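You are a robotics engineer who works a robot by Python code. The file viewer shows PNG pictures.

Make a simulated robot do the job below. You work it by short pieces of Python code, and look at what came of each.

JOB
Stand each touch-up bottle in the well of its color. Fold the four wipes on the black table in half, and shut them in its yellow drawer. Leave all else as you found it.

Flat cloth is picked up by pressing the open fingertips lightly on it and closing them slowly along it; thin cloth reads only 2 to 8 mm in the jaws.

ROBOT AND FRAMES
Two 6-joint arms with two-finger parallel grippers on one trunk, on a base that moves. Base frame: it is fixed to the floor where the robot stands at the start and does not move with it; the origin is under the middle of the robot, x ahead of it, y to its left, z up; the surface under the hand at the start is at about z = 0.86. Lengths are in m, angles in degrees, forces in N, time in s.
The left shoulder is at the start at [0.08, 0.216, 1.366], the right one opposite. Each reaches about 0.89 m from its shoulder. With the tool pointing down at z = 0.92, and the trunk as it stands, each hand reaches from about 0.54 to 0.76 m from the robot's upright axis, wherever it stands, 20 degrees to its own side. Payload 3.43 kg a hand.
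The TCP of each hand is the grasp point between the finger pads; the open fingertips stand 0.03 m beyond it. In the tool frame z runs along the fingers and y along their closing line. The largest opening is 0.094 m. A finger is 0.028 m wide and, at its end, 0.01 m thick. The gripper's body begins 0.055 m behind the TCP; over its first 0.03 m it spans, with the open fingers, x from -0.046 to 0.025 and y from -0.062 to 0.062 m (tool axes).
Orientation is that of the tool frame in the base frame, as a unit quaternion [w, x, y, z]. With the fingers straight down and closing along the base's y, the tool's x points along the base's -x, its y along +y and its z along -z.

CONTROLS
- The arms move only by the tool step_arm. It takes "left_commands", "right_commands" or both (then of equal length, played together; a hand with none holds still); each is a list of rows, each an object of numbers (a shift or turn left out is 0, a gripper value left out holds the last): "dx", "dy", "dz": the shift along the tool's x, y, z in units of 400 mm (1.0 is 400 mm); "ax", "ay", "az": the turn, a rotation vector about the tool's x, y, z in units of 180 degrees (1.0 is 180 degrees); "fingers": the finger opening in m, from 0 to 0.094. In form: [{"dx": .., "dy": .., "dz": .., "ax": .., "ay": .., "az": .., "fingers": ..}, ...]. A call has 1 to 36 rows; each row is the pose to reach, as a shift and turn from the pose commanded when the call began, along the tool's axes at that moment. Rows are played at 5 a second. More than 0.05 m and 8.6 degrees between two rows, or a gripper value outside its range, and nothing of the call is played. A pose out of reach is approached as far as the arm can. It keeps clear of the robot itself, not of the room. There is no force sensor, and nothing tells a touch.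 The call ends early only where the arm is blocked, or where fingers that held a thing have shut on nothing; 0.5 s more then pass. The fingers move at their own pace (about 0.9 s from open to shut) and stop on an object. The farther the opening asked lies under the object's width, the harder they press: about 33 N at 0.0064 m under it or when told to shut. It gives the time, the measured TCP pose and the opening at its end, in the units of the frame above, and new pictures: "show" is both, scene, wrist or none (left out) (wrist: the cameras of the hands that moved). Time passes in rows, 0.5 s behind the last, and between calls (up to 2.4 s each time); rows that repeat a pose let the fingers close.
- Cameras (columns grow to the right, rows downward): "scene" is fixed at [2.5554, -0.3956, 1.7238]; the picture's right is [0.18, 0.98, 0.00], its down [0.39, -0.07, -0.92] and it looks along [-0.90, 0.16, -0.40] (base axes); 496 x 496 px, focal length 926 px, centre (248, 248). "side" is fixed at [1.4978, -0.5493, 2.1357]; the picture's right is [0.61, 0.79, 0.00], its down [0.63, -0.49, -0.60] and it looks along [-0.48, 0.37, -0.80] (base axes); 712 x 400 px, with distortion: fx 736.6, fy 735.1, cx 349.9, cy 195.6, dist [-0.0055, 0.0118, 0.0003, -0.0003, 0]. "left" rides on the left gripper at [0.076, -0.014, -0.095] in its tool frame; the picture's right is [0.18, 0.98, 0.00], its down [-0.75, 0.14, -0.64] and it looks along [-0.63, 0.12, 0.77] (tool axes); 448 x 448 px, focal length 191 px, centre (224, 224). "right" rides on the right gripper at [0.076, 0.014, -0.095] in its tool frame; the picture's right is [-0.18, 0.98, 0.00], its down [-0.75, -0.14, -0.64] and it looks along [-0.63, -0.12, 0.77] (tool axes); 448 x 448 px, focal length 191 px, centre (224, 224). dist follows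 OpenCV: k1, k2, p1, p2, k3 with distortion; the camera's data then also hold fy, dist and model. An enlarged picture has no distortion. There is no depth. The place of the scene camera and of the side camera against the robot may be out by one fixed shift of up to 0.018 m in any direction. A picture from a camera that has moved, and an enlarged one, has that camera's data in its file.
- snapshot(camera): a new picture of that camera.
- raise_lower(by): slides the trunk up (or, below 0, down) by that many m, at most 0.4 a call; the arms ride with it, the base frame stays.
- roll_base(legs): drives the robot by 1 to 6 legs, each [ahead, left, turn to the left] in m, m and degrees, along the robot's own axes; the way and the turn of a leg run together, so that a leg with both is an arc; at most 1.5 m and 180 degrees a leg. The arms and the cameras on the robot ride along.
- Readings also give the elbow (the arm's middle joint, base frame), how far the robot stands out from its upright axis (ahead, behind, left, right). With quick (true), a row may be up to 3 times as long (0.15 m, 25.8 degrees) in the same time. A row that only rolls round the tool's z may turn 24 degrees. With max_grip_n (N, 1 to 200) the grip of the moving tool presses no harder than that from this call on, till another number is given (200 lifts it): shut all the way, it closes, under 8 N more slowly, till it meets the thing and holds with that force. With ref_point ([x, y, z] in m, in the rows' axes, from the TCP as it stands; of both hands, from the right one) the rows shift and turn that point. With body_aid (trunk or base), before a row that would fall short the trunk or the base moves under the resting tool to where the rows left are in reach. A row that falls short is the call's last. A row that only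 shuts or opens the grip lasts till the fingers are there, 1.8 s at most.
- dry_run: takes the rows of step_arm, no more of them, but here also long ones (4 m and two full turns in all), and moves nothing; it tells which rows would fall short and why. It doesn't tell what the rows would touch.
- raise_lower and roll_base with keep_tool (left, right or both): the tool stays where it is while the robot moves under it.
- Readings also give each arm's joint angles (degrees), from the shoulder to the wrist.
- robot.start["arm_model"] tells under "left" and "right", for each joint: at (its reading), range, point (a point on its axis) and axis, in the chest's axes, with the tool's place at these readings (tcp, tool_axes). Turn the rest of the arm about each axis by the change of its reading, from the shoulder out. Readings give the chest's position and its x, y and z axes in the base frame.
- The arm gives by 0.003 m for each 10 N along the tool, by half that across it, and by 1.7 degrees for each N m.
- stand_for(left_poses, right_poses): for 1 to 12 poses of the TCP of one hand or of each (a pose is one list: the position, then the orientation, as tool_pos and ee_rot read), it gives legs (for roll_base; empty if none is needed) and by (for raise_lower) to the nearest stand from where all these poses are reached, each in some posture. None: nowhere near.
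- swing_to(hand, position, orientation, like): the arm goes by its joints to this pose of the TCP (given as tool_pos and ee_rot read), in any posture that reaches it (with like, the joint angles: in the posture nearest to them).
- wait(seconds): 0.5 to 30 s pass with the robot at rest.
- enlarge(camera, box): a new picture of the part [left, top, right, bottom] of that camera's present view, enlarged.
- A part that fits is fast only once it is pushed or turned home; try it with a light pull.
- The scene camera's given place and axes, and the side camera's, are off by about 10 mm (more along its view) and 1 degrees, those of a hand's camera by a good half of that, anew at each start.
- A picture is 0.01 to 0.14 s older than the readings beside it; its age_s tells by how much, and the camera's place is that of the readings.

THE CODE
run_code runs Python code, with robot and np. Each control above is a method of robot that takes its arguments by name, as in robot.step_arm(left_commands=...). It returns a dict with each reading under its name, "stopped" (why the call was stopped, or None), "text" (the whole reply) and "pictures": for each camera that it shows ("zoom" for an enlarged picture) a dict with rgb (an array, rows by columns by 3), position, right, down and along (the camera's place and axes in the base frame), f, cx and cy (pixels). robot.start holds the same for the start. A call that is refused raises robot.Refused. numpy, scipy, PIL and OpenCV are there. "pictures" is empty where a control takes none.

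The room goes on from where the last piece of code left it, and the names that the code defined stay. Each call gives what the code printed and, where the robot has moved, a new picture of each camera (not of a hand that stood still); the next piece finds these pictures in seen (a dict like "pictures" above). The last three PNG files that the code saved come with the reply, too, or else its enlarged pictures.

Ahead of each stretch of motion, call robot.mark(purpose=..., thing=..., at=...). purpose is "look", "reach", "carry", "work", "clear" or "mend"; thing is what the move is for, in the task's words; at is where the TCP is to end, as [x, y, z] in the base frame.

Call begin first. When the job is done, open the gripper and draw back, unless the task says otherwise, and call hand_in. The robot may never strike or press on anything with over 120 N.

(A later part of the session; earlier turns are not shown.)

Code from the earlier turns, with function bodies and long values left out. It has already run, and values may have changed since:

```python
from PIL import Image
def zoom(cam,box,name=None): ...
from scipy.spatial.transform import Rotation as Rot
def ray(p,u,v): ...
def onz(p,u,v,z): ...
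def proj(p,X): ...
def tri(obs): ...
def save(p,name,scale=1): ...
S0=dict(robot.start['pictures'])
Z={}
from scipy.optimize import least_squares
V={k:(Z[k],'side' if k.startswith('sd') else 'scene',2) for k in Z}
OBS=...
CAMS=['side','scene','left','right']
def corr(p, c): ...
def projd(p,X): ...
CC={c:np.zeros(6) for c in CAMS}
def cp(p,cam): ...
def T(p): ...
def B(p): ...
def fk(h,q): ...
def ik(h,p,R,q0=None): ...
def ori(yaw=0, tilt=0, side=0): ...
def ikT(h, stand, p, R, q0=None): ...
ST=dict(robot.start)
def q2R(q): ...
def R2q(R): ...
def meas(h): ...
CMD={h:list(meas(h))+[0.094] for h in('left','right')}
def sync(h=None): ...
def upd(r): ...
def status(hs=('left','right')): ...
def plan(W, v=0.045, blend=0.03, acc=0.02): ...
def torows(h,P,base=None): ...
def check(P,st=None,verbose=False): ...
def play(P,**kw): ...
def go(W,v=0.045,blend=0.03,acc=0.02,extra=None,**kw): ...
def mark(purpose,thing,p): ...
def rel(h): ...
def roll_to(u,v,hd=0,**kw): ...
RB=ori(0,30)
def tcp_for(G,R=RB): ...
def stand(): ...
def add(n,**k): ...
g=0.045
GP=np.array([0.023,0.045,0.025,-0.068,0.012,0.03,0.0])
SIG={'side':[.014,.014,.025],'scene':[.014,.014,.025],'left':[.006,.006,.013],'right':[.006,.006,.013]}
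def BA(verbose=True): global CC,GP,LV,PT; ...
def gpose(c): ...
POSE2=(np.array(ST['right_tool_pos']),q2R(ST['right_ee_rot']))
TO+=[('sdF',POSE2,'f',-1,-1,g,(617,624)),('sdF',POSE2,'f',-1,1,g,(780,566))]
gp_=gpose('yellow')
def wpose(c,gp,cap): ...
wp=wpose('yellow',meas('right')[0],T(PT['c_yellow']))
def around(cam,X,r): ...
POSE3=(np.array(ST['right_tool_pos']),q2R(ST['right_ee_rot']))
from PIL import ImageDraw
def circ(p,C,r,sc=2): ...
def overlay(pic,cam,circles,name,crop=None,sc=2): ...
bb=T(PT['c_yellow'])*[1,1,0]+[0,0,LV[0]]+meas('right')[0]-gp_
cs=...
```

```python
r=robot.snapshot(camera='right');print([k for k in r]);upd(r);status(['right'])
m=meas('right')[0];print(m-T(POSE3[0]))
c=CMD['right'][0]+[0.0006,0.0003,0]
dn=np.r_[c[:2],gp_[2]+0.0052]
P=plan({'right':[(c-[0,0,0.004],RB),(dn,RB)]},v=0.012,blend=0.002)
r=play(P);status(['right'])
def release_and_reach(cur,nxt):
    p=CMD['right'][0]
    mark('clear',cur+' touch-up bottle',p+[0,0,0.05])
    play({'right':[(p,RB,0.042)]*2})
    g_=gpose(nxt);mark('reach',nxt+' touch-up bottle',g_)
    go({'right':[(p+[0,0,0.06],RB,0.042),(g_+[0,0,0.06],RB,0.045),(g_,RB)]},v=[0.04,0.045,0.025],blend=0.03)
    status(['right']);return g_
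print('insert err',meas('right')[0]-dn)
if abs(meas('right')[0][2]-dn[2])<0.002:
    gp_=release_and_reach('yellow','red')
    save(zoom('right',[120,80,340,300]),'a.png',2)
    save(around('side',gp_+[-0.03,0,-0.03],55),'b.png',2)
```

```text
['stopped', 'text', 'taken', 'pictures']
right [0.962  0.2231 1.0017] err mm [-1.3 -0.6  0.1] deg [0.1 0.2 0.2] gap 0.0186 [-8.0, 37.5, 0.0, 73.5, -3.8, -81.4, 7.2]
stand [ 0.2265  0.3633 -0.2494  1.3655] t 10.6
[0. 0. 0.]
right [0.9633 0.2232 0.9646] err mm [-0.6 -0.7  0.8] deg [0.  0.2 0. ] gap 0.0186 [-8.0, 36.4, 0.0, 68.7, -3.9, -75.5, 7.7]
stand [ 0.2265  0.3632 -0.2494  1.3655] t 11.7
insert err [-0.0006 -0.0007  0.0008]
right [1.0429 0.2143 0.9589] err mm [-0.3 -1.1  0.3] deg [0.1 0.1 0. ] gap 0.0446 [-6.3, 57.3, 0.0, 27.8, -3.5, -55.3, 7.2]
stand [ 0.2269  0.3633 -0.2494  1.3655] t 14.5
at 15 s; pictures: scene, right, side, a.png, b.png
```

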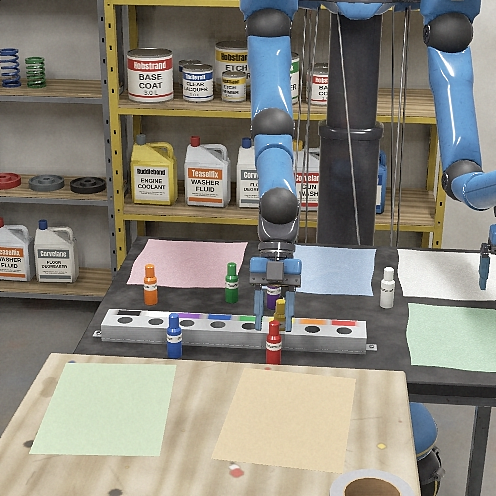

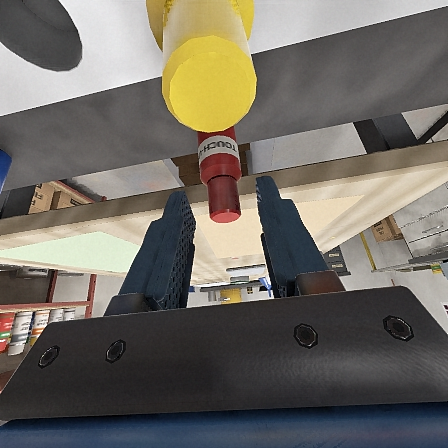

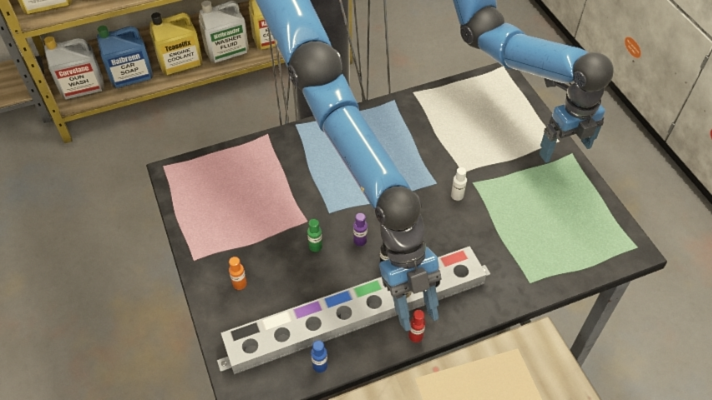

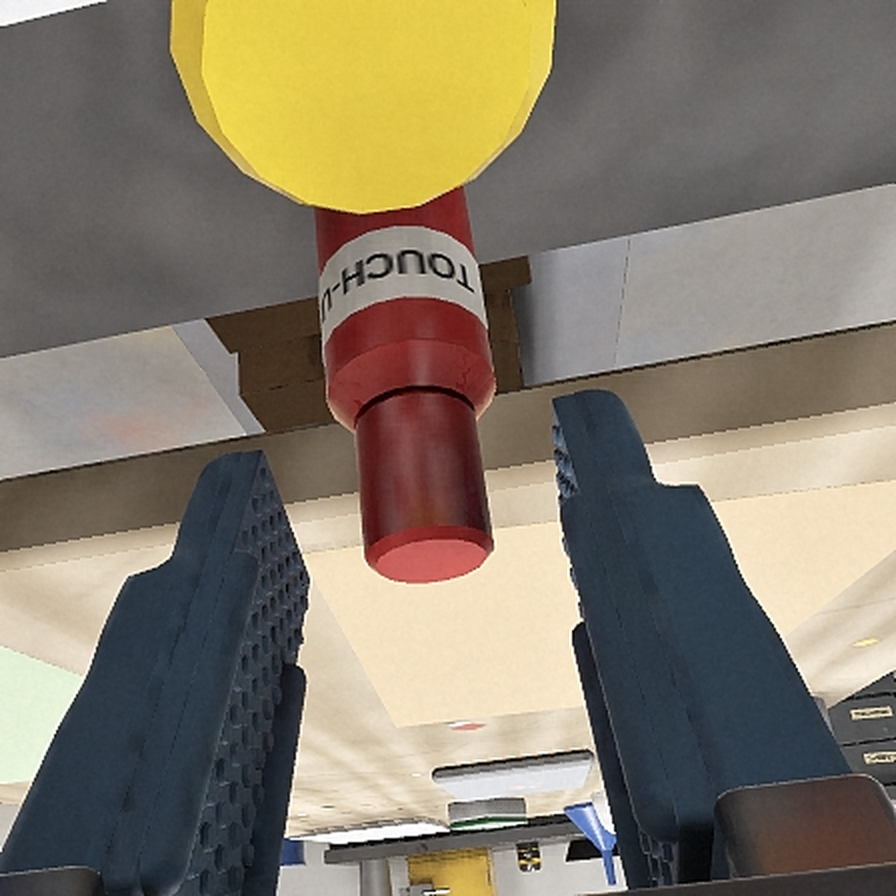

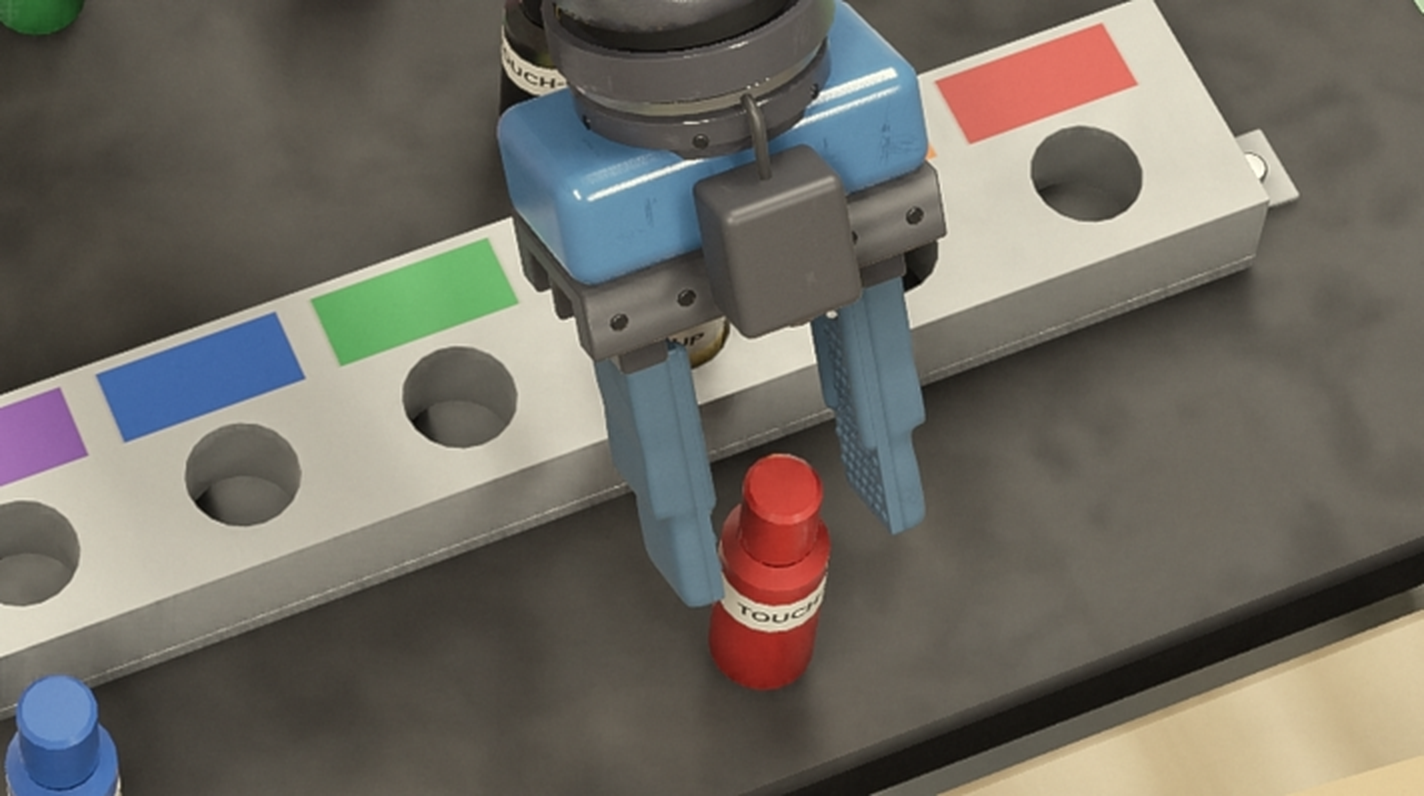

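```python
def grip_and_hover(c,lift=0.10):
    global gp_,GM
    sync('right');gp_=gpose(c)
    play({'right':[(gp_,RB,0.0)]*5},max_grip_n=18)
    GM=meas('right')[0];print('gap',ST['right_finger_gap'],'grip err',GM-gp_)
    assert 0.016<ST['right_finger_gap']<0.023
    W=T(PT['w_'+c]);C=T(PT['c_'+c])
    wp=np.array([GM[0]+W[0]-C[0],W[1],gp_[2]])
    mark('carry',c+' touch-up bottle',wp+[0,0,0.005])
    go({'right':[(gp_+[0,0,lift],RB),(wp+[0,0,lift],RB),(wp+[0,0,0.042],RB)]},v=[0.04,0.045,0.025],blend=0.03 if lift>0.09 else 0.02)
    status(['right']);m=meas('right')[0]
    bb=W*[1,1,0]+[0,0,LV[0]]+m-wp;print('bottom-well',bb-W)
    cs=[(bb,0.0138,'red'),(W,0.0153,'cyan')]
    ims=[overlay(zoom('right',[160,60,280,180]),'right',cs,None,(bb,200),2),overlay(around('side',bb,34),'side',cs,None,(bb,200),4),overlay(around('scene',bb,42),'scene',cs,None,(bb,200),3)]
    im=Image.new('RGB',(1200,400))
    for i,x in enumerate(ims): im.paste(x,(400*i,0))
    im.save('a.png');return bb-W
def insert(off):
    c=CMD['right'][0]-[off[0],off[1],0]
    dn=np.r_[c[:2],gp_[2]+0.005]
    play(plan({'right':[(c-[0,0,0.004],RB),(dn,RB)]},v=0.012,blend=0.002))
    e=meas('right')[0]-dn;print('insert err',e);assert abs(e[2])<0.002
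off=grip_and_hover('red',0.07)
```

```text
gap 0.0186 grip err [-0.0007  0.0002  0.0003]
right [0.9629 0.3485 0.9998] err mm [ 0.2  0.3 -0.8] deg [0.  0.2 0. ] gap 0.0186 [-20.2, 43.2, 0.0, 62.7, -9.9, -77.7, 19.5]
stand [ 0.2268  0.3629 -0.2565  1.3655] t 18.1
bottom-well [0.0002 0.0003 0.0066]
at 18 s; pictures: scene, right, side, a.png
```

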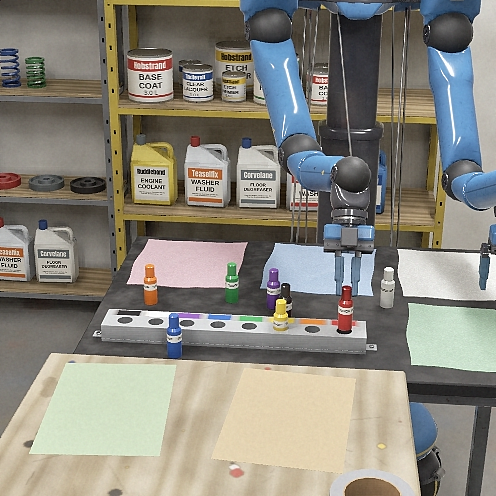

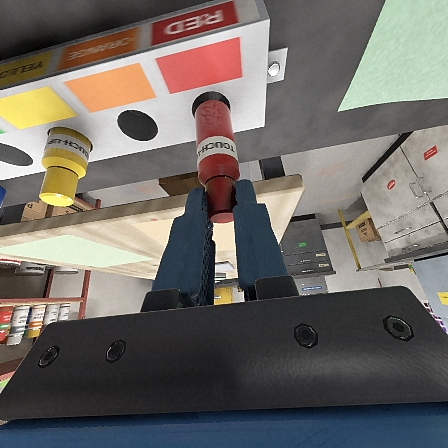

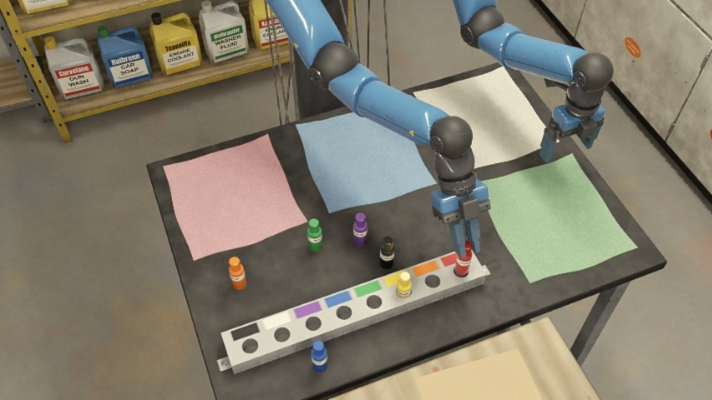

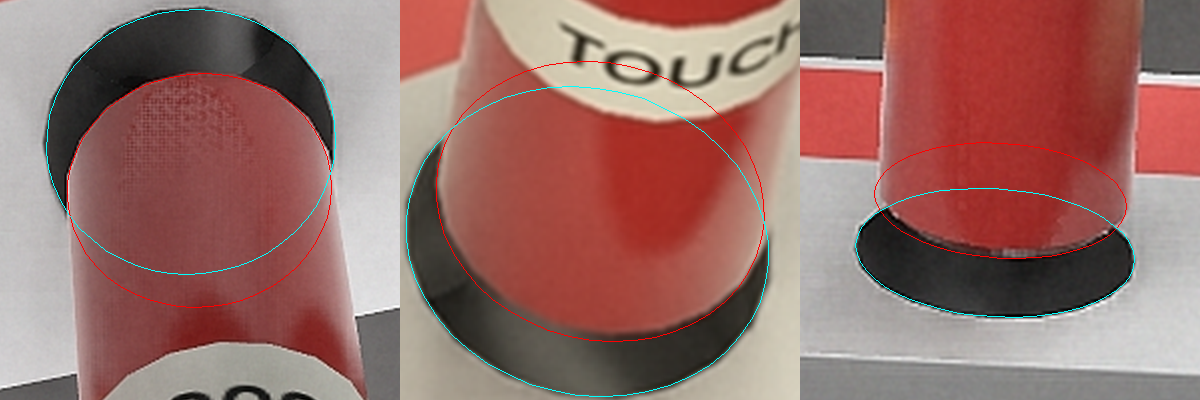

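```python
insert([0.0,0.0007]);release_and_reach('red','white');off=grip_and_hover('white',0.11)
```

```text
insert err [-0.0005  0.0001  0.0012]
right [0.7693 0.4423 0.958 ] err mm [-0.6  0.8 -0.6] deg [ 0.1 -0.1 -0.4] gap 0.0456 [-39.5, 20.5, 0.0, 93.6, -18.6, -90.1, 35.6]
stand [ 0.2263  0.3633 -0.2494  1.3655] t 22.9
gap 0.0186 grip err [0.0007 0.0002 0.0005]
right [ 0.967  -0.0231  1.0014] err mm [3.2 1.3 0.8] deg [0.1 0.1 0. ] gap 0.0181 [16.7, 42.0, 0.0, 65.1, 8.6, -78.4, -16.6]
stand [ 0.2266  0.363  -0.251   1.3655] t 28.5
bottom-well [0.0032 0.0013 0.0081]
at 28 s; pictures: scene, right, side, a.png
```

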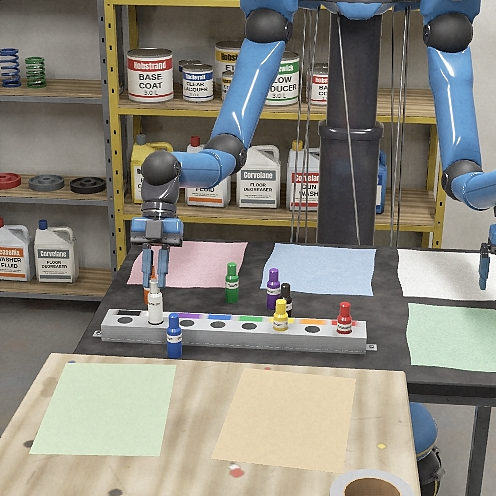

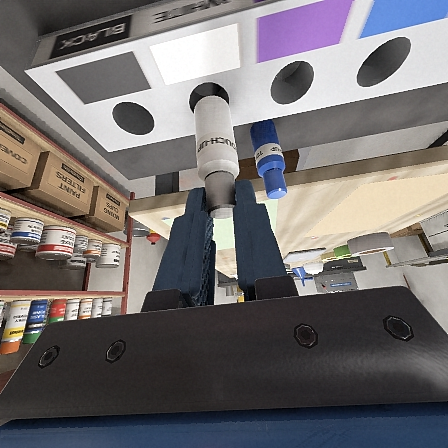

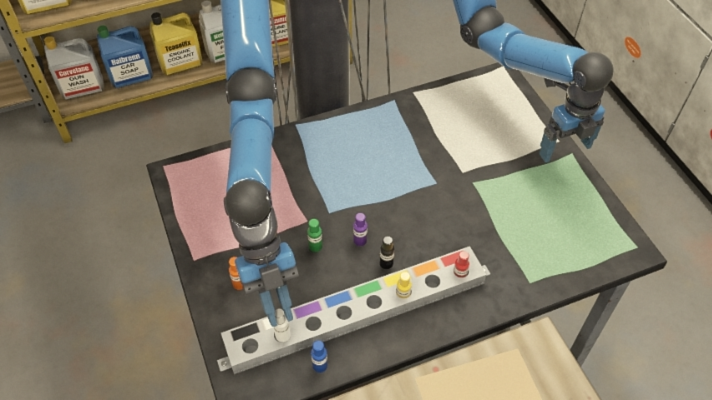

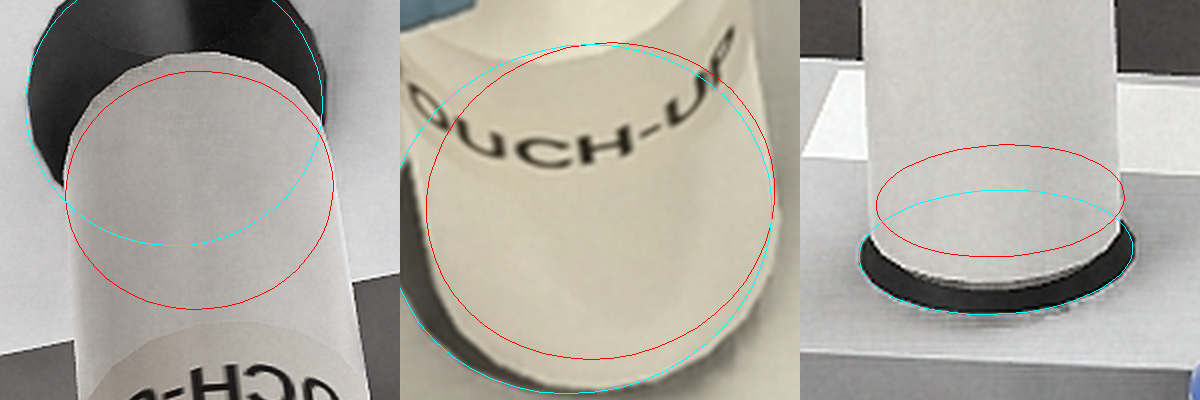

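```python
save(zoom('right',[120,40,340,260]),'a.png',2);save(around('scene',CMD['right'][0]-[0,0,0.04],42),'b.png',2)
```

```text
at 28 s; pictures: a.png, b.png
```

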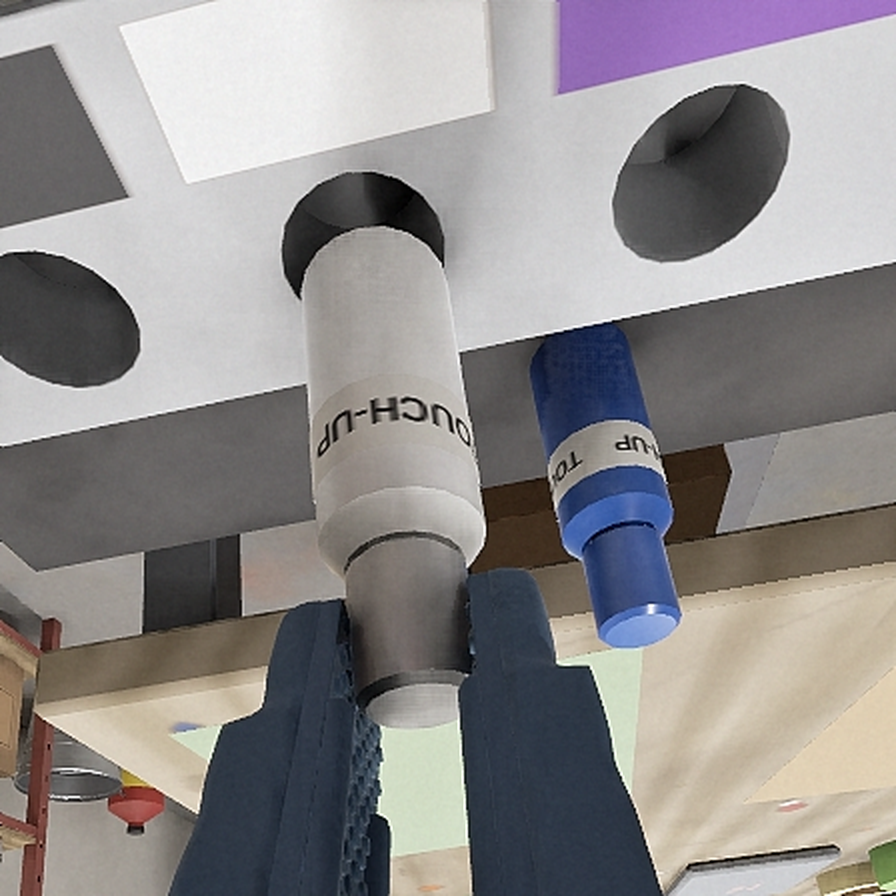

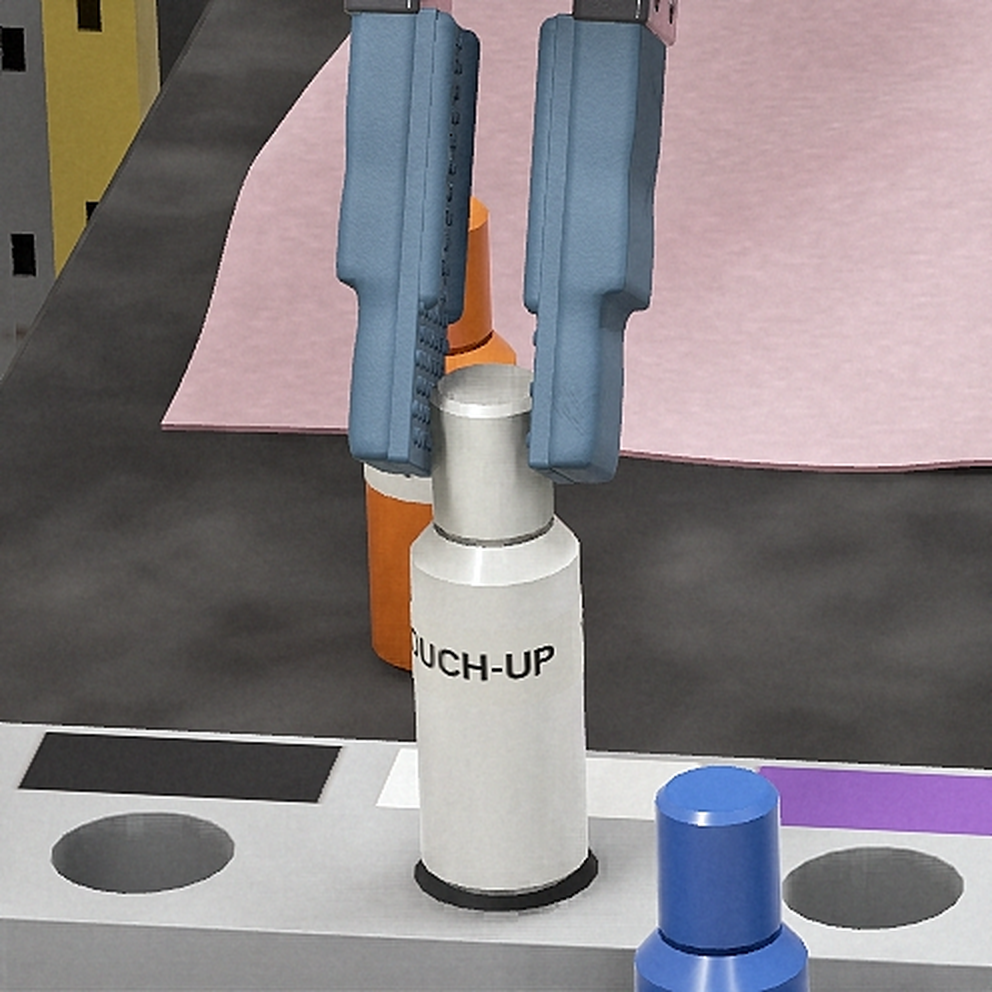

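```python
CMD['right'][1]=Rot.from_euler('z',0.31,degrees=True).as_matrix()@RB
def gpose(c):
    G=T(PT['c_'+c]);G[2]=LV[2]-0.003;return tcp_for(G)
def syncp(h): CMD[h][0]=meas(h)[0]
def grip_and_hover(c,lift=0.10):
    global gp_,GM
    syncp('right');gp_=gpose(c)
    play({'right':[(gp_,RB,0.0)]*6},max_grip_n=25)
    GM=meas('right')[0];print('gap',ST['right_finger_gap'],'grip err',GM-gp_)
    assert 0.016<ST['right_finger_gap']<0.023
    W=T(PT['w_'+c]);C=T(PT['c_'+c])
    wp=np.array([GM[0]+W[0]-C[0],W[1],gp_[2]])
    mark('carry',c+' touch-up bottle',wp+[0,0,0.005])
    go({'right':[(gp_+[0,0,lift],RB),(wp+[0,0,lift],RB),(wp+[0,0,0.043],RB)]},v=[0.04,0.045,0.025],blend=0.03 if lift>0.09 else 0.02)
    status(['right']);m=meas('right')[0]
    bb=W*[1,1,0]+[0,0,LV[0]]+m-wp;print('bottom-well',bb-W)
    cs=[(bb,0.0138,'red'),(W,0.0153,'cyan')]
    ims=[overlay(zoom('right',[160,60,280,180]),'right',cs,None,(bb,200),2),overlay(around('side',bb,34),'side',cs,None,(bb,200),3),overlay(around('scene',bb,42),'scene',cs,None,(bb,200),3)]
    im=Image.new('RGB',(1200,400))
    for i,x in enumerate(ims): im.paste(x,(400*i,0))
    im.save('a.png');return bb-W
c=CMD['right'][0]-[0.0036,0.0006,0];dn=np.r_[c[:2],gp_[2]+0.0075]
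P={'right':[(c,RB,0.0),(c-[0,0,0.001],RB,0.0)]+[(c+(dn-c)*t,RB,0.0) for t in (0.2,0.5,0.8,1)]}
play(P);e=meas('right')[0]-dn;print('insert err',e);status(['right'])
save(around('scene',dn-[0,0,0.04],42),'b.png',1)
assert abs(e[2])<0.002
```

```text
insert err [0.0029 0.0011 0.0017]
right [ 0.9631 -0.0238  0.9678] err mm [2.9 1.1 1.7] deg [0.1 0.1 0. ] gap 0.0181 [16.9, 40.4, 0.0, 62.1, 8.9, -73.7, -17.6]
stand [ 0.2265  0.3631 -0.2494  1.3655] t 30.0
at 30 s; pictures: scene, right, side, b.png
```

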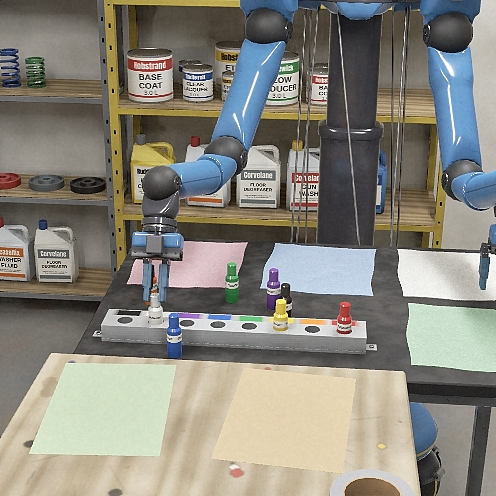

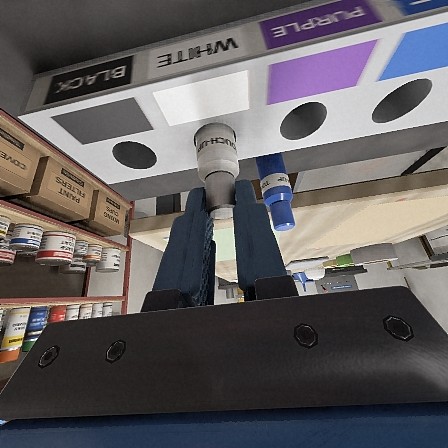

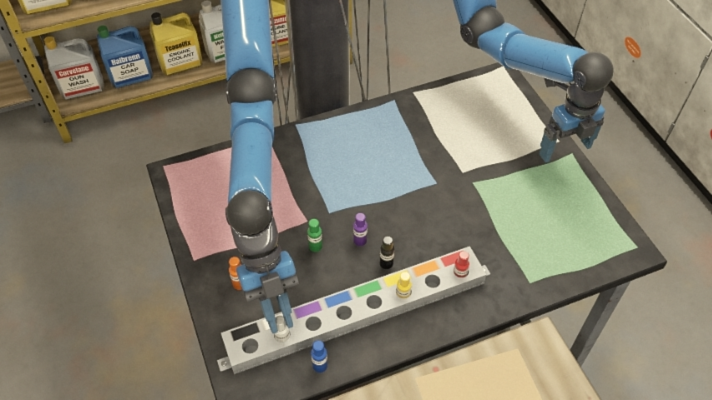

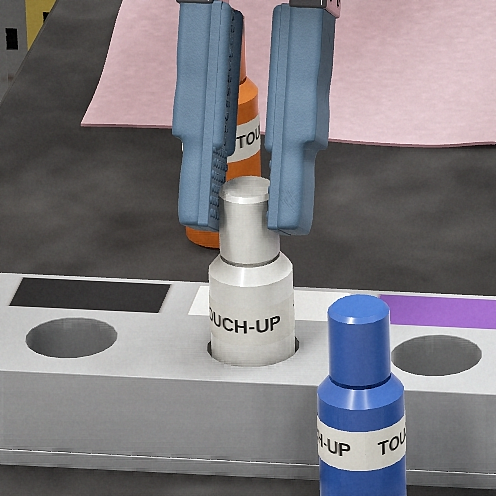

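```python
syncp('right');release_and_reach('white','blue');off=grip_and_hover('blue',0.07)
```

```text
right [1.0326 0.0244 0.9568] err mm [ 0.2  0.2 -0.8] deg [ 0.  -0.1  0.1] gap 0.0451 [10.9, 56.4, 0.0, 29.2, 6.8, -56.2, -13.6]
stand [ 0.2268  0.3634 -0.2494  1.3655] t 32.9
gap 0.0186 grip err [-0.0003  0.      0.0003]
right [0.9623 0.0996 1.0003] err mm [-0.8 -0.3 -0.3] deg [0.  0.1 0.1] gap 0.0186 [4.6, 36.8, 0.0, 74.4, 2.5, -81.3, -4.7]
stand [ 0.2267  0.3631 -0.2565  1.3655] t 37.3
bottom-well [-0.0008 -0.0003  0.0081]
at 37 s; pictures: scene, right, side, a.png
```

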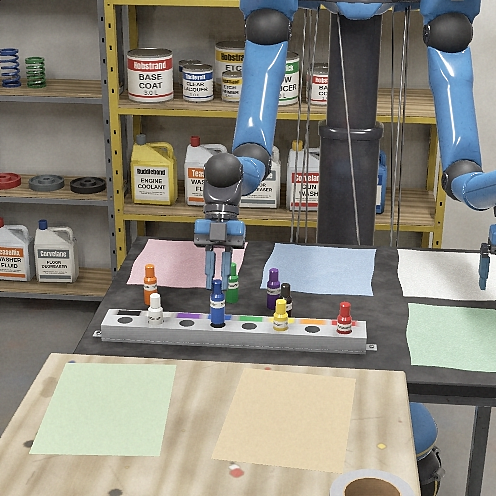

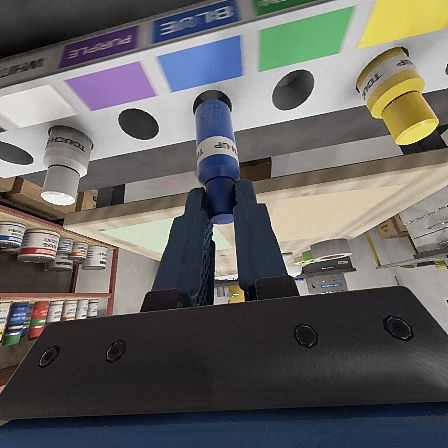

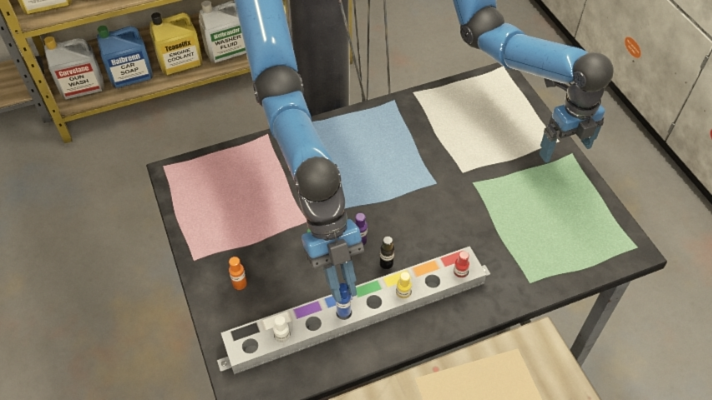

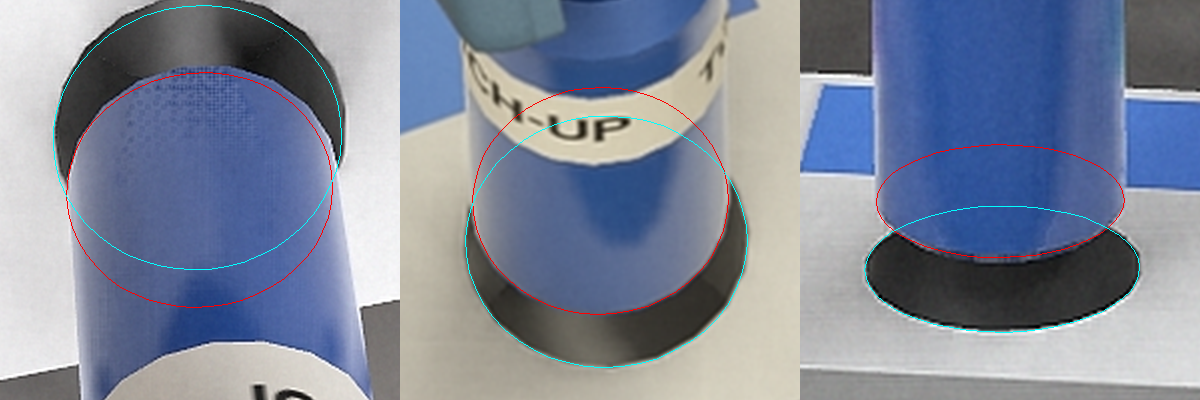

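```python
insert([-0.0007,-0.0002]);release_and_reach('blue','black');off=grip_and_hover('black',0.11)
```

```text
insert err [-0.0005 -0.0002  0.0012]
right [0.8736 0.2275 0.9568] err mm [ 0.1  0.  -0.8] deg [-0.2  0.2  0.1] gap 0.0448 [-10.1, 21.5, 0.0, 92.0, -5.0, -84.1, 8.9]
stand [ 0.2264  0.3632 -0.251   1.3655] t 41.6
gap 0.0186 grip err [-0.0002  0.0001  0.0005]
STOPPED: stopped in row 5 (right hand): the held thing left the tool; the commanded pose is now the measured one
clock: 45.4
left_tool_pos: [0.9486, 0.4532, 0.9514]
left_ee_rot: [-0.001, 0.136, 0.991, 0.0]
left_finger_gap: 0.094
left_joint angles: [13.0, 26.6, 0.0, 88.0, 0.0, -114.6, -13.0]
left_elbow: [0.645, 0.467, 1.058]
right_tool_pos: [0.9028, -0.0516, 1.068]
right_ee_rot: [0.257, 0.127, 0.957, -0.033]
right_finger_gap: 0.0051
right_joint angles: [-5.3, 29.7, 0.0, 100.5, -2.4, -100.3, 3.8]
right_elbow: [0.5411, 0.023, 1.069]
right joints allow a turn about the tool's z of: [160.0, -170.0]
trunk travel left (down, up): [-0.697, 0.143]
robot x, y, heading: [0.3135, 0.2929, -15.7]
stands out: [0.69, 0.41, 0.39, 0.34]
chest position: [0.3146, 0.2896, 1.3655]
chest axes: [[0.963, -0.2694, -0.0004], [0.2694, 0.963, 0.0004], [0.0002, -0.0005, 1.0]]
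stopped in row 5 (right hand): the held thing left the tool; the commanded pose is now the measured one
Traceback (most recent call last):
  File "code21", line 2, in <module>
    insert([-0.0007,-0.0002]);release_and_reach('blue','black');off=grip_and_hover('black',0.11)
                                                                    ~~~~~~~~~~~~~~^^^^^^^^^^^^^^
  File "code19", line 15, in grip_and_hover
    go({'right':[(gp_+[0,0,lift],RB),(wp+[0,0,lift],RB),(wp+[0,0,0.043],RB)]},v=[0.04,0.045,0.025],blend=0.03 if lift>0.09 else 0.02)
    ~~^^^^^^^^^^^^^^^^^^^^^^^^^^^^^^^^^^^^^^^^^^^^^^^^^^^^^^^^^^^^^^^^^^^^^^^^^^^^^^^^^^^^^^^^^^^^^^^^^^^^^^^^^^^^^^^^^^^^^^^^^^^^^^^
  File "code8", line 80, in go
    return play(P,**kw)
  File "code8", line 72, in play
    print(r['text']);raise RuntimeError('stopped')
                     ^^^^^^^^^^^^^^^^^^^^^^^^^^^^^
RuntimeError: stopped
at 45 s; pictures: scene, right, side
```

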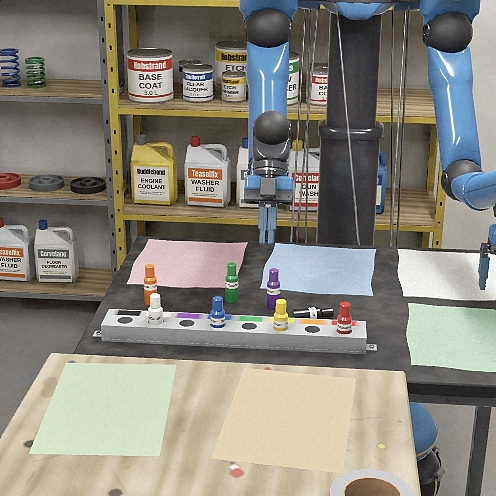

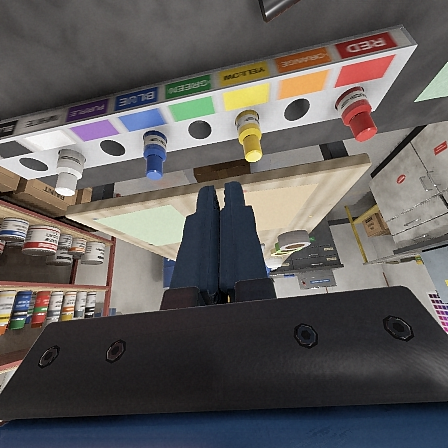

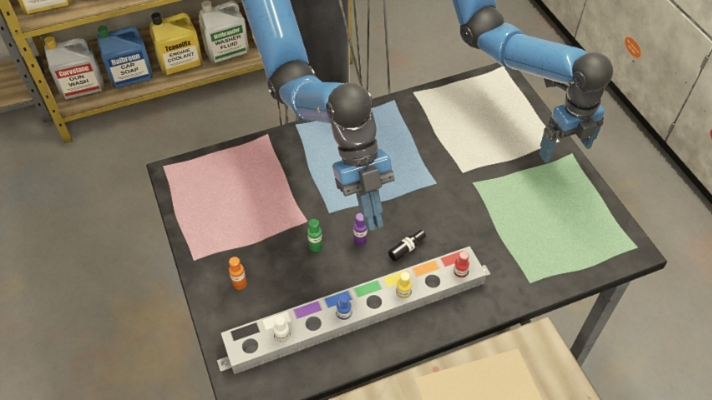

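```python
status()
Z['sdH']=around('side',[0.86,0.29,0.87],36);save(Z['sdH'],'a.png',2)
Z['scH']=around('scene',[0.86,0.29,0.87],42);save(Z['scH'],'b.png',2)
```

```text
left [0.7945 0.6885 0.9514] err mm [ 1.2  0.6 -0.6] deg [-0.   0.1  0. ] gap 0.094 [13.0, 26.6, 0.0, 88.0, 0.0, -114.6, -13.0]
right [0.8842 0.1896 1.068 ] err mm [0. 0. 0.] deg [0. 0. 0.] gap 0.0051 [-5.3, 29.7, 0.0, 100.5, -2.4, -100.3, 3.8]
stand [ 0.2266  0.3626 -0.2565  1.3655] t 45.4
at 45 s; pictures: a.png, b.png
```

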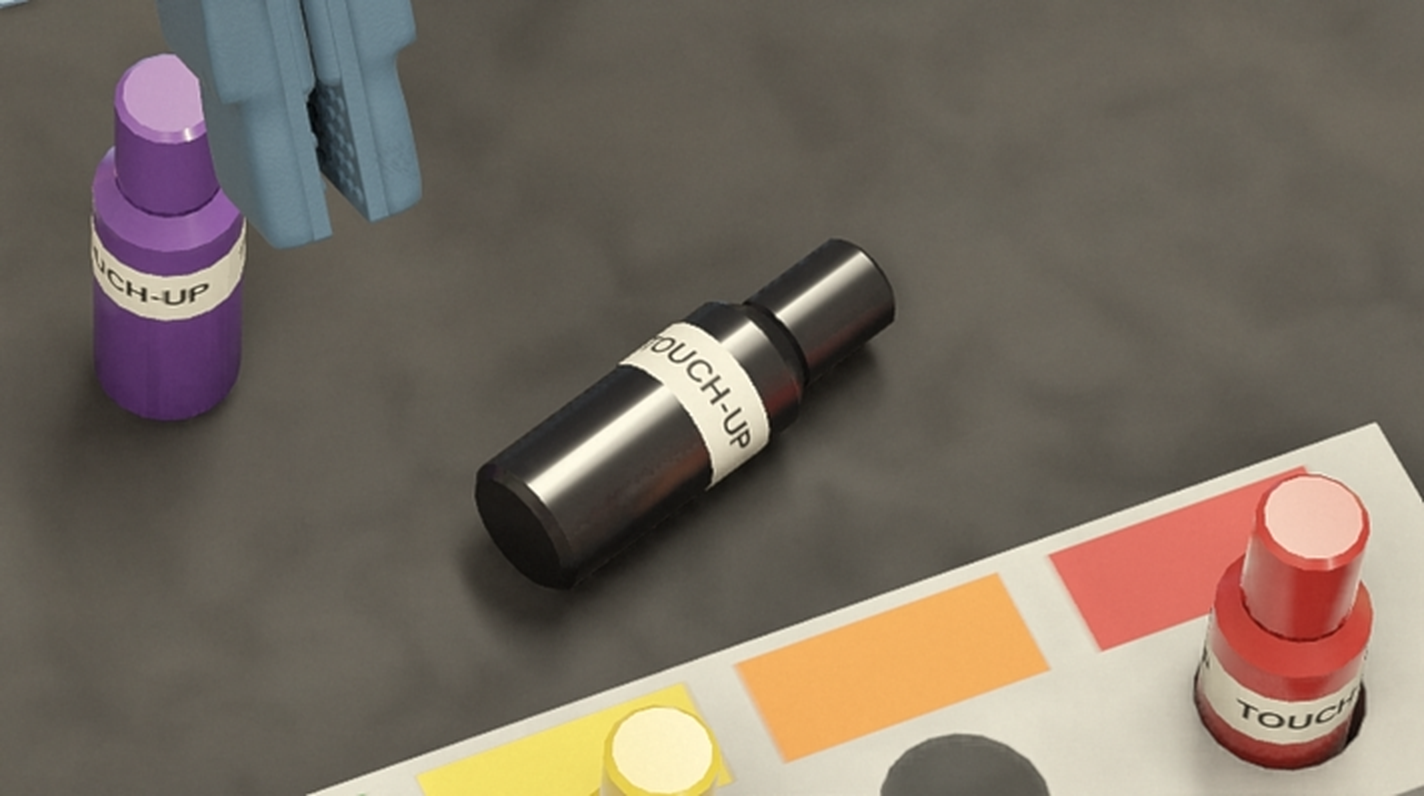

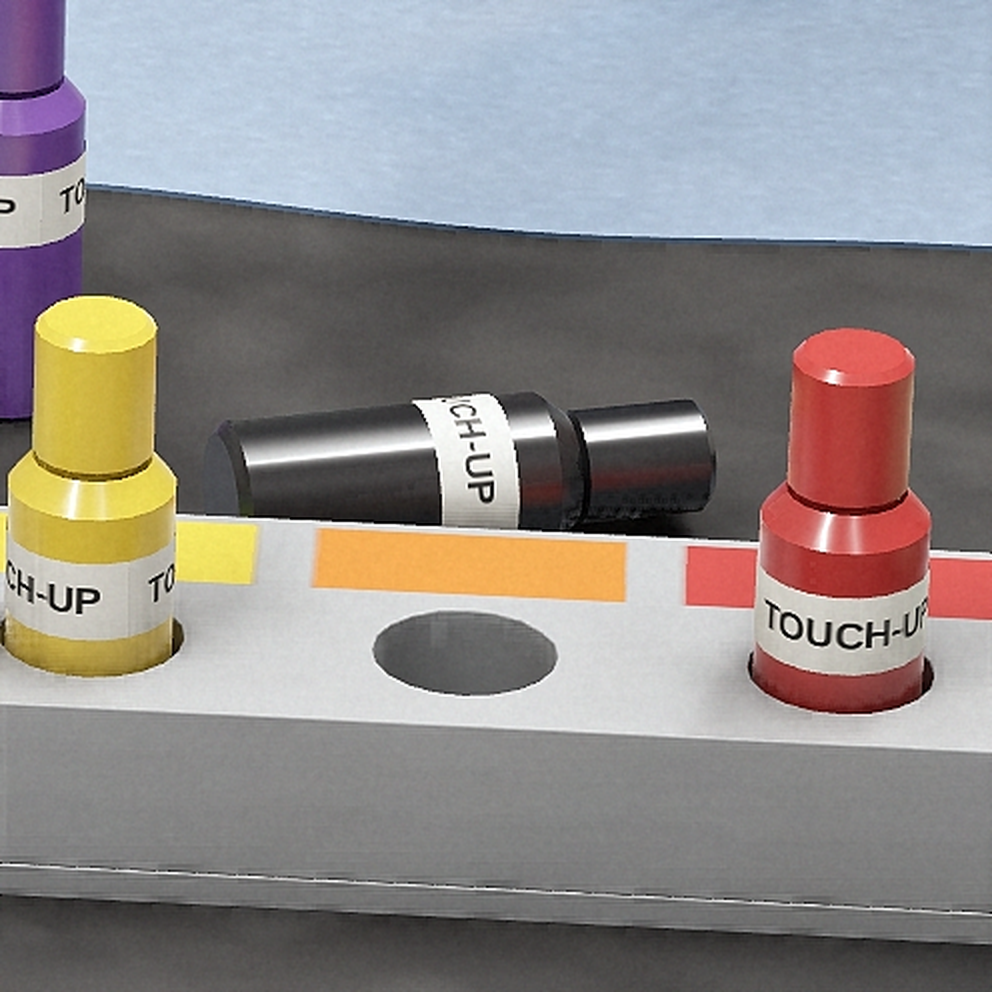

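```python
def gpose(c):
    G=T(PT['c_'+c]);G[2]=0.9168;return tcp_for(G)
def hoverpics(bb,W):
    cs=[(bb,0.0138,'red'),(W,0.0153,'cyan')]
    ph=robot.snapshot(camera='right')['pictures']['right'];c=projd(cp(ph,'right'),B(bb))
    c=np.clip(c,60,388).astype(int)
    ims=[overlay(zoom('right',[int(c[0]-60),int(c[1]-60),int(c[0]+60),int(c[1]+60)]),'right',cs,None,(bb,300),2).resize((400,400)),overlay(around('side',bb,34),'side',cs,None,(bb,200),3),overlay(around('scene',bb,42),'scene',cs,None,(bb,200),3)]
    im=Image.new('RGB',(1200,400))
    for i,x in enumerate(ims): im.paste(x,(400*i,0))
    im.save('a.png')
def grip_and_hover(c,lift=0.10):
    global gp_,GM
    syncp('right');gp_=gpose(c)
    play({'right':[(gp_,RB,0.0)]*6},max_grip_n=18)
    GM=meas('right')[0];print('gap',ST['right_finger_gap'],'grip err',GM-gp_)
    assert 0.024<ST['right_finger_gap']<0.031
    W=T(PT['w_'+c]);C=T(PT['c_'+c])
    wp=np.array([GM[0]+W[0]-C[0],W[1],gp_[2]])
    mark('carry',c+' touch-up bottle',wp+[0,0,0.005])
    go({'right':[(gp_+[0,0,lift],RB),(wp+[0,0,lift],RB),(wp+[0,0,0.043],RB)]},v=[0.035,0.045,0.025],blend=0.03 if lift>0.09 else 0.02)
    status(['right']);m=meas('right')[0]
    bb=W*[1,1,0]+[0,0,LV[0]]+m-wp;print('bottom-well',bb-W)
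    hoverpics(bb,W);return bb-W
g_=gpose('purple');mark('reach','purple touch-up bottle',g_)
go({'right':[(g_+[0,0,0.075],RB,0.05),(g_,RB)]},v=[0.04,0.025],blend=0.03);status(['right'])
off=grip_and_hover('purple',0.11)
```

```text
right [0.8008 0.2    0.9302] err mm [-0.   0.4  0.4] deg [ 0.  -0.   0.3] gap 0.0486 [-7.9, 8.7, 0.0, 105.3, -3.7, -84.2, 6.8]
stand [ 0.2263  0.3632 -0.2494  1.3655] t 47.2
gap 0.0267 grip err [0.0001 0.0001 0.0001]
right [0.9634 0.0375 0.9716] err mm [ 0.2 -0.3 -1.2] deg [ 0.   0.1 -0.3] gap 0.0267 [10.9, 37.5, 0.0, 67.9, 5.5, -75.9, -10.7]
stand [ 0.2264  0.3632 -0.2494  1.3655] t 52.9
bottom-well [ 0.0002 -0.0003  0.0072]
at 53 s; pictures: scene, right, side, a.png
```

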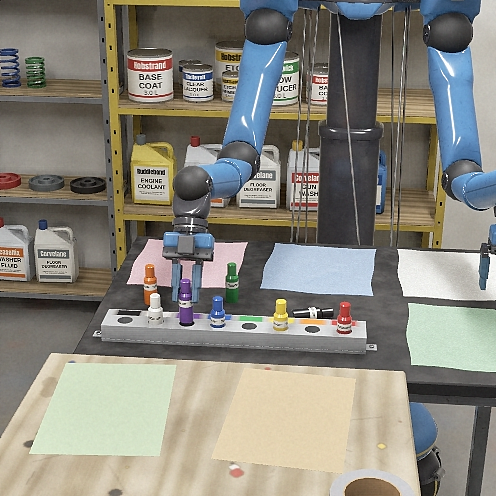

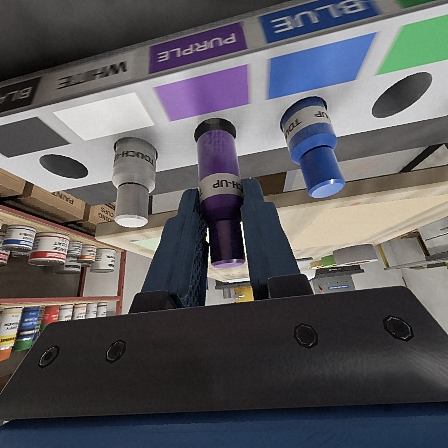

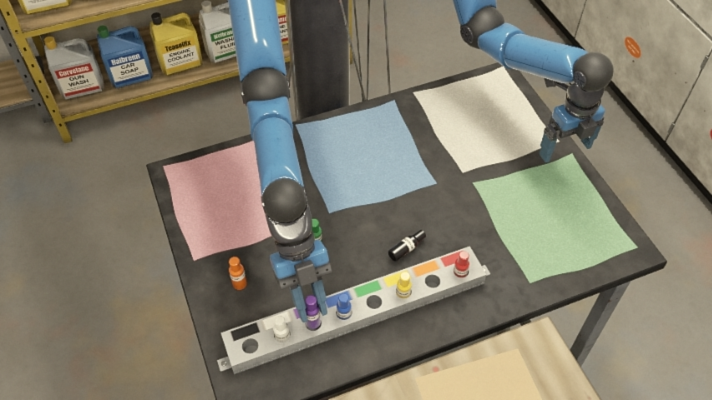

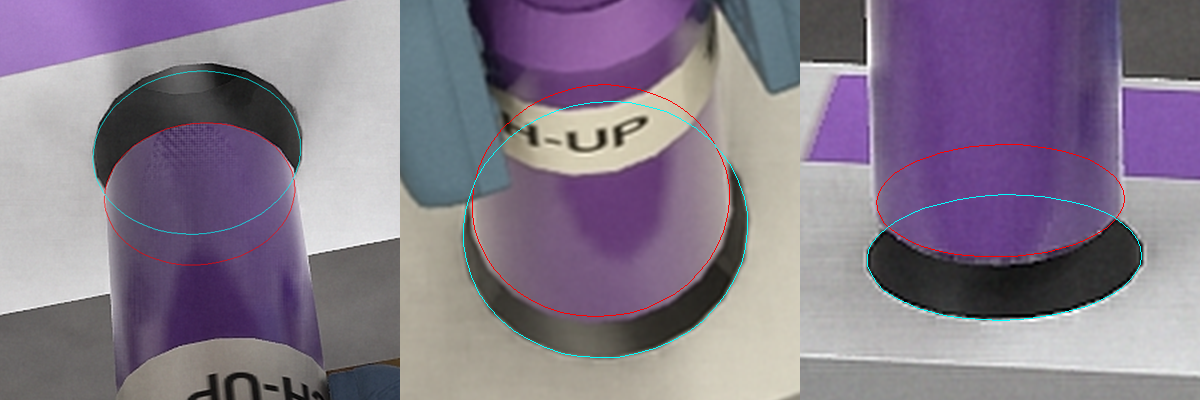

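```python
def release_and_reach(cur,nxt):
    p=CMD['right'][0]
    mark('clear',cur+' touch-up bottle',p+[0,0,0.075])
    play({'right':[(p,RB,0.042)]*2})
    g_=gpose(nxt);mark('reach',nxt+' touch-up bottle',g_)
    go({'right':[(p+[0,0,0.08],RB,0.042),(g_+[0,0,0.08],RB,0.05),(g_,RB)]},v=[0.04,0.045,0.025],blend=0.03)
    status(['right']);return g_
insert([0.0007,-0.0006]);release_and_reach('purple','orange');off=grip_and_hover('orange',0.11)
```

```text
insert err [0.0001 0.0001 0.0011]
right [ 0.8078 -0.0642  0.9291] err mm [-0.   0.1 -0.7] deg [-0.2  0.  -0.3] gap 0.0486 [27.5, 17.0, 0.0, 93.6, 13.2, -83.5, -25.8]
stand [ 0.2264  0.3633 -0.251   1.3655] t 57.7
gap 0.0267 grip err [ 0.0005  0.     -0.0001]
right [0.9648 0.2864 0.9728] err mm [0.9 0.3 0. ] deg [-0.2  0.1 -0.3] gap 0.0267 [-14.4, 39.2, 0.0, 65.2, -7.6, -75.4, 14.4]
stand [ 0.2265  0.3632 -0.2494  1.3655] t 64.2
bottom-well [0.0009 0.0003 0.0084]
at 64 s; pictures: scene, right, side, a.png
```

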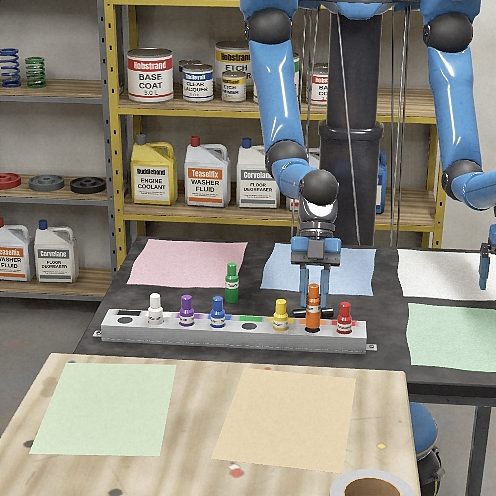

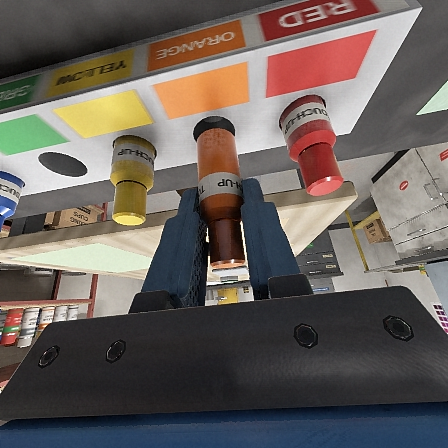

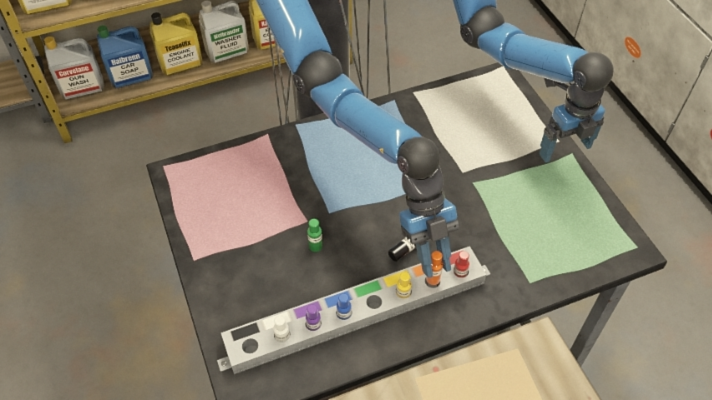

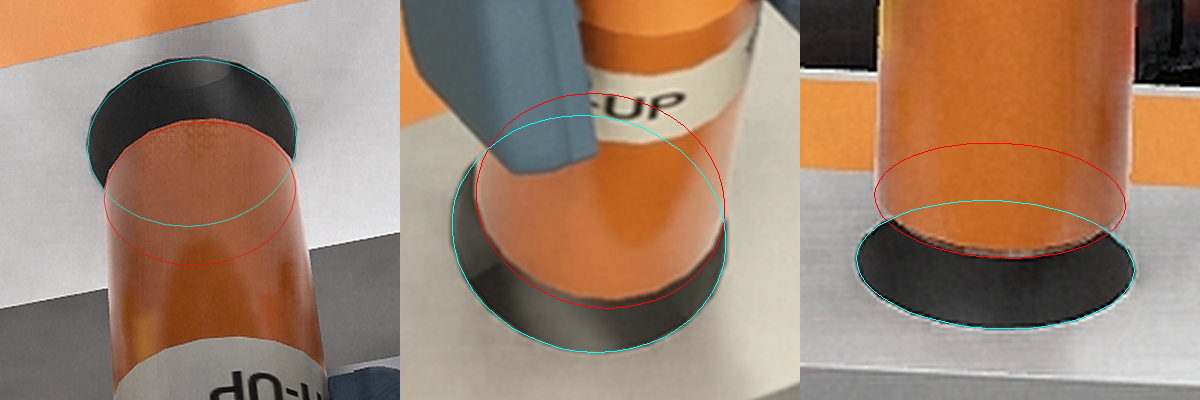

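```python
insert([0.0004,0.0005]);release_and_reach('orange','green');off=grip_and_hover('green',0.07)
# the lying black bottle
sH=cp(Z['sdH'],'side');cH=cp(Z['scH'],'scene');zc=LV[0]+0.0138
b0=T(onz(sH,517/2,533/2,zc));b1=T(onz(sH,864/2,276/2,zc));print(b0,b1,np.linalg.norm(b1-b0),np.degrees(np.arctan2(*(b1-b0)[[1,0]])))
```

```text
insert err [ 0.0009 -0.0004  0.0009]
right [0.7806 0.1081 0.9308] err mm [ 0.4 -0.1  1. ] deg [-0.  -0.1  0. ] gap 0.0508 [5.7, 5.5, 0.0, 109.5, 3.0, -85.1, -5.4]
stand [ 0.2263  0.3632 -0.2494  1.3655] t 69.2
gap 0.027 grip err [-0.0003 -0.0002 -0.0005]
right [0.9632 0.1622 0.9727] err mm [ 0.   0.3 -0.1] deg [0.1 0.1 0. ] gap 0.027 [-1.8, 35.7, 0.0, 71.4, -0.8, -77.2, 1.6]
stand [ 0.2262  0.3632 -0.2494  1.3655] t 73.2
bottom-well [0.     0.0003 0.0084]
[0.8766 0.2415 0.8756] [0.8485 0.3255 0.8756] 0.08854927999633232 108.52581342513159
at 73 s; pictures: scene, right, side, a.png
```

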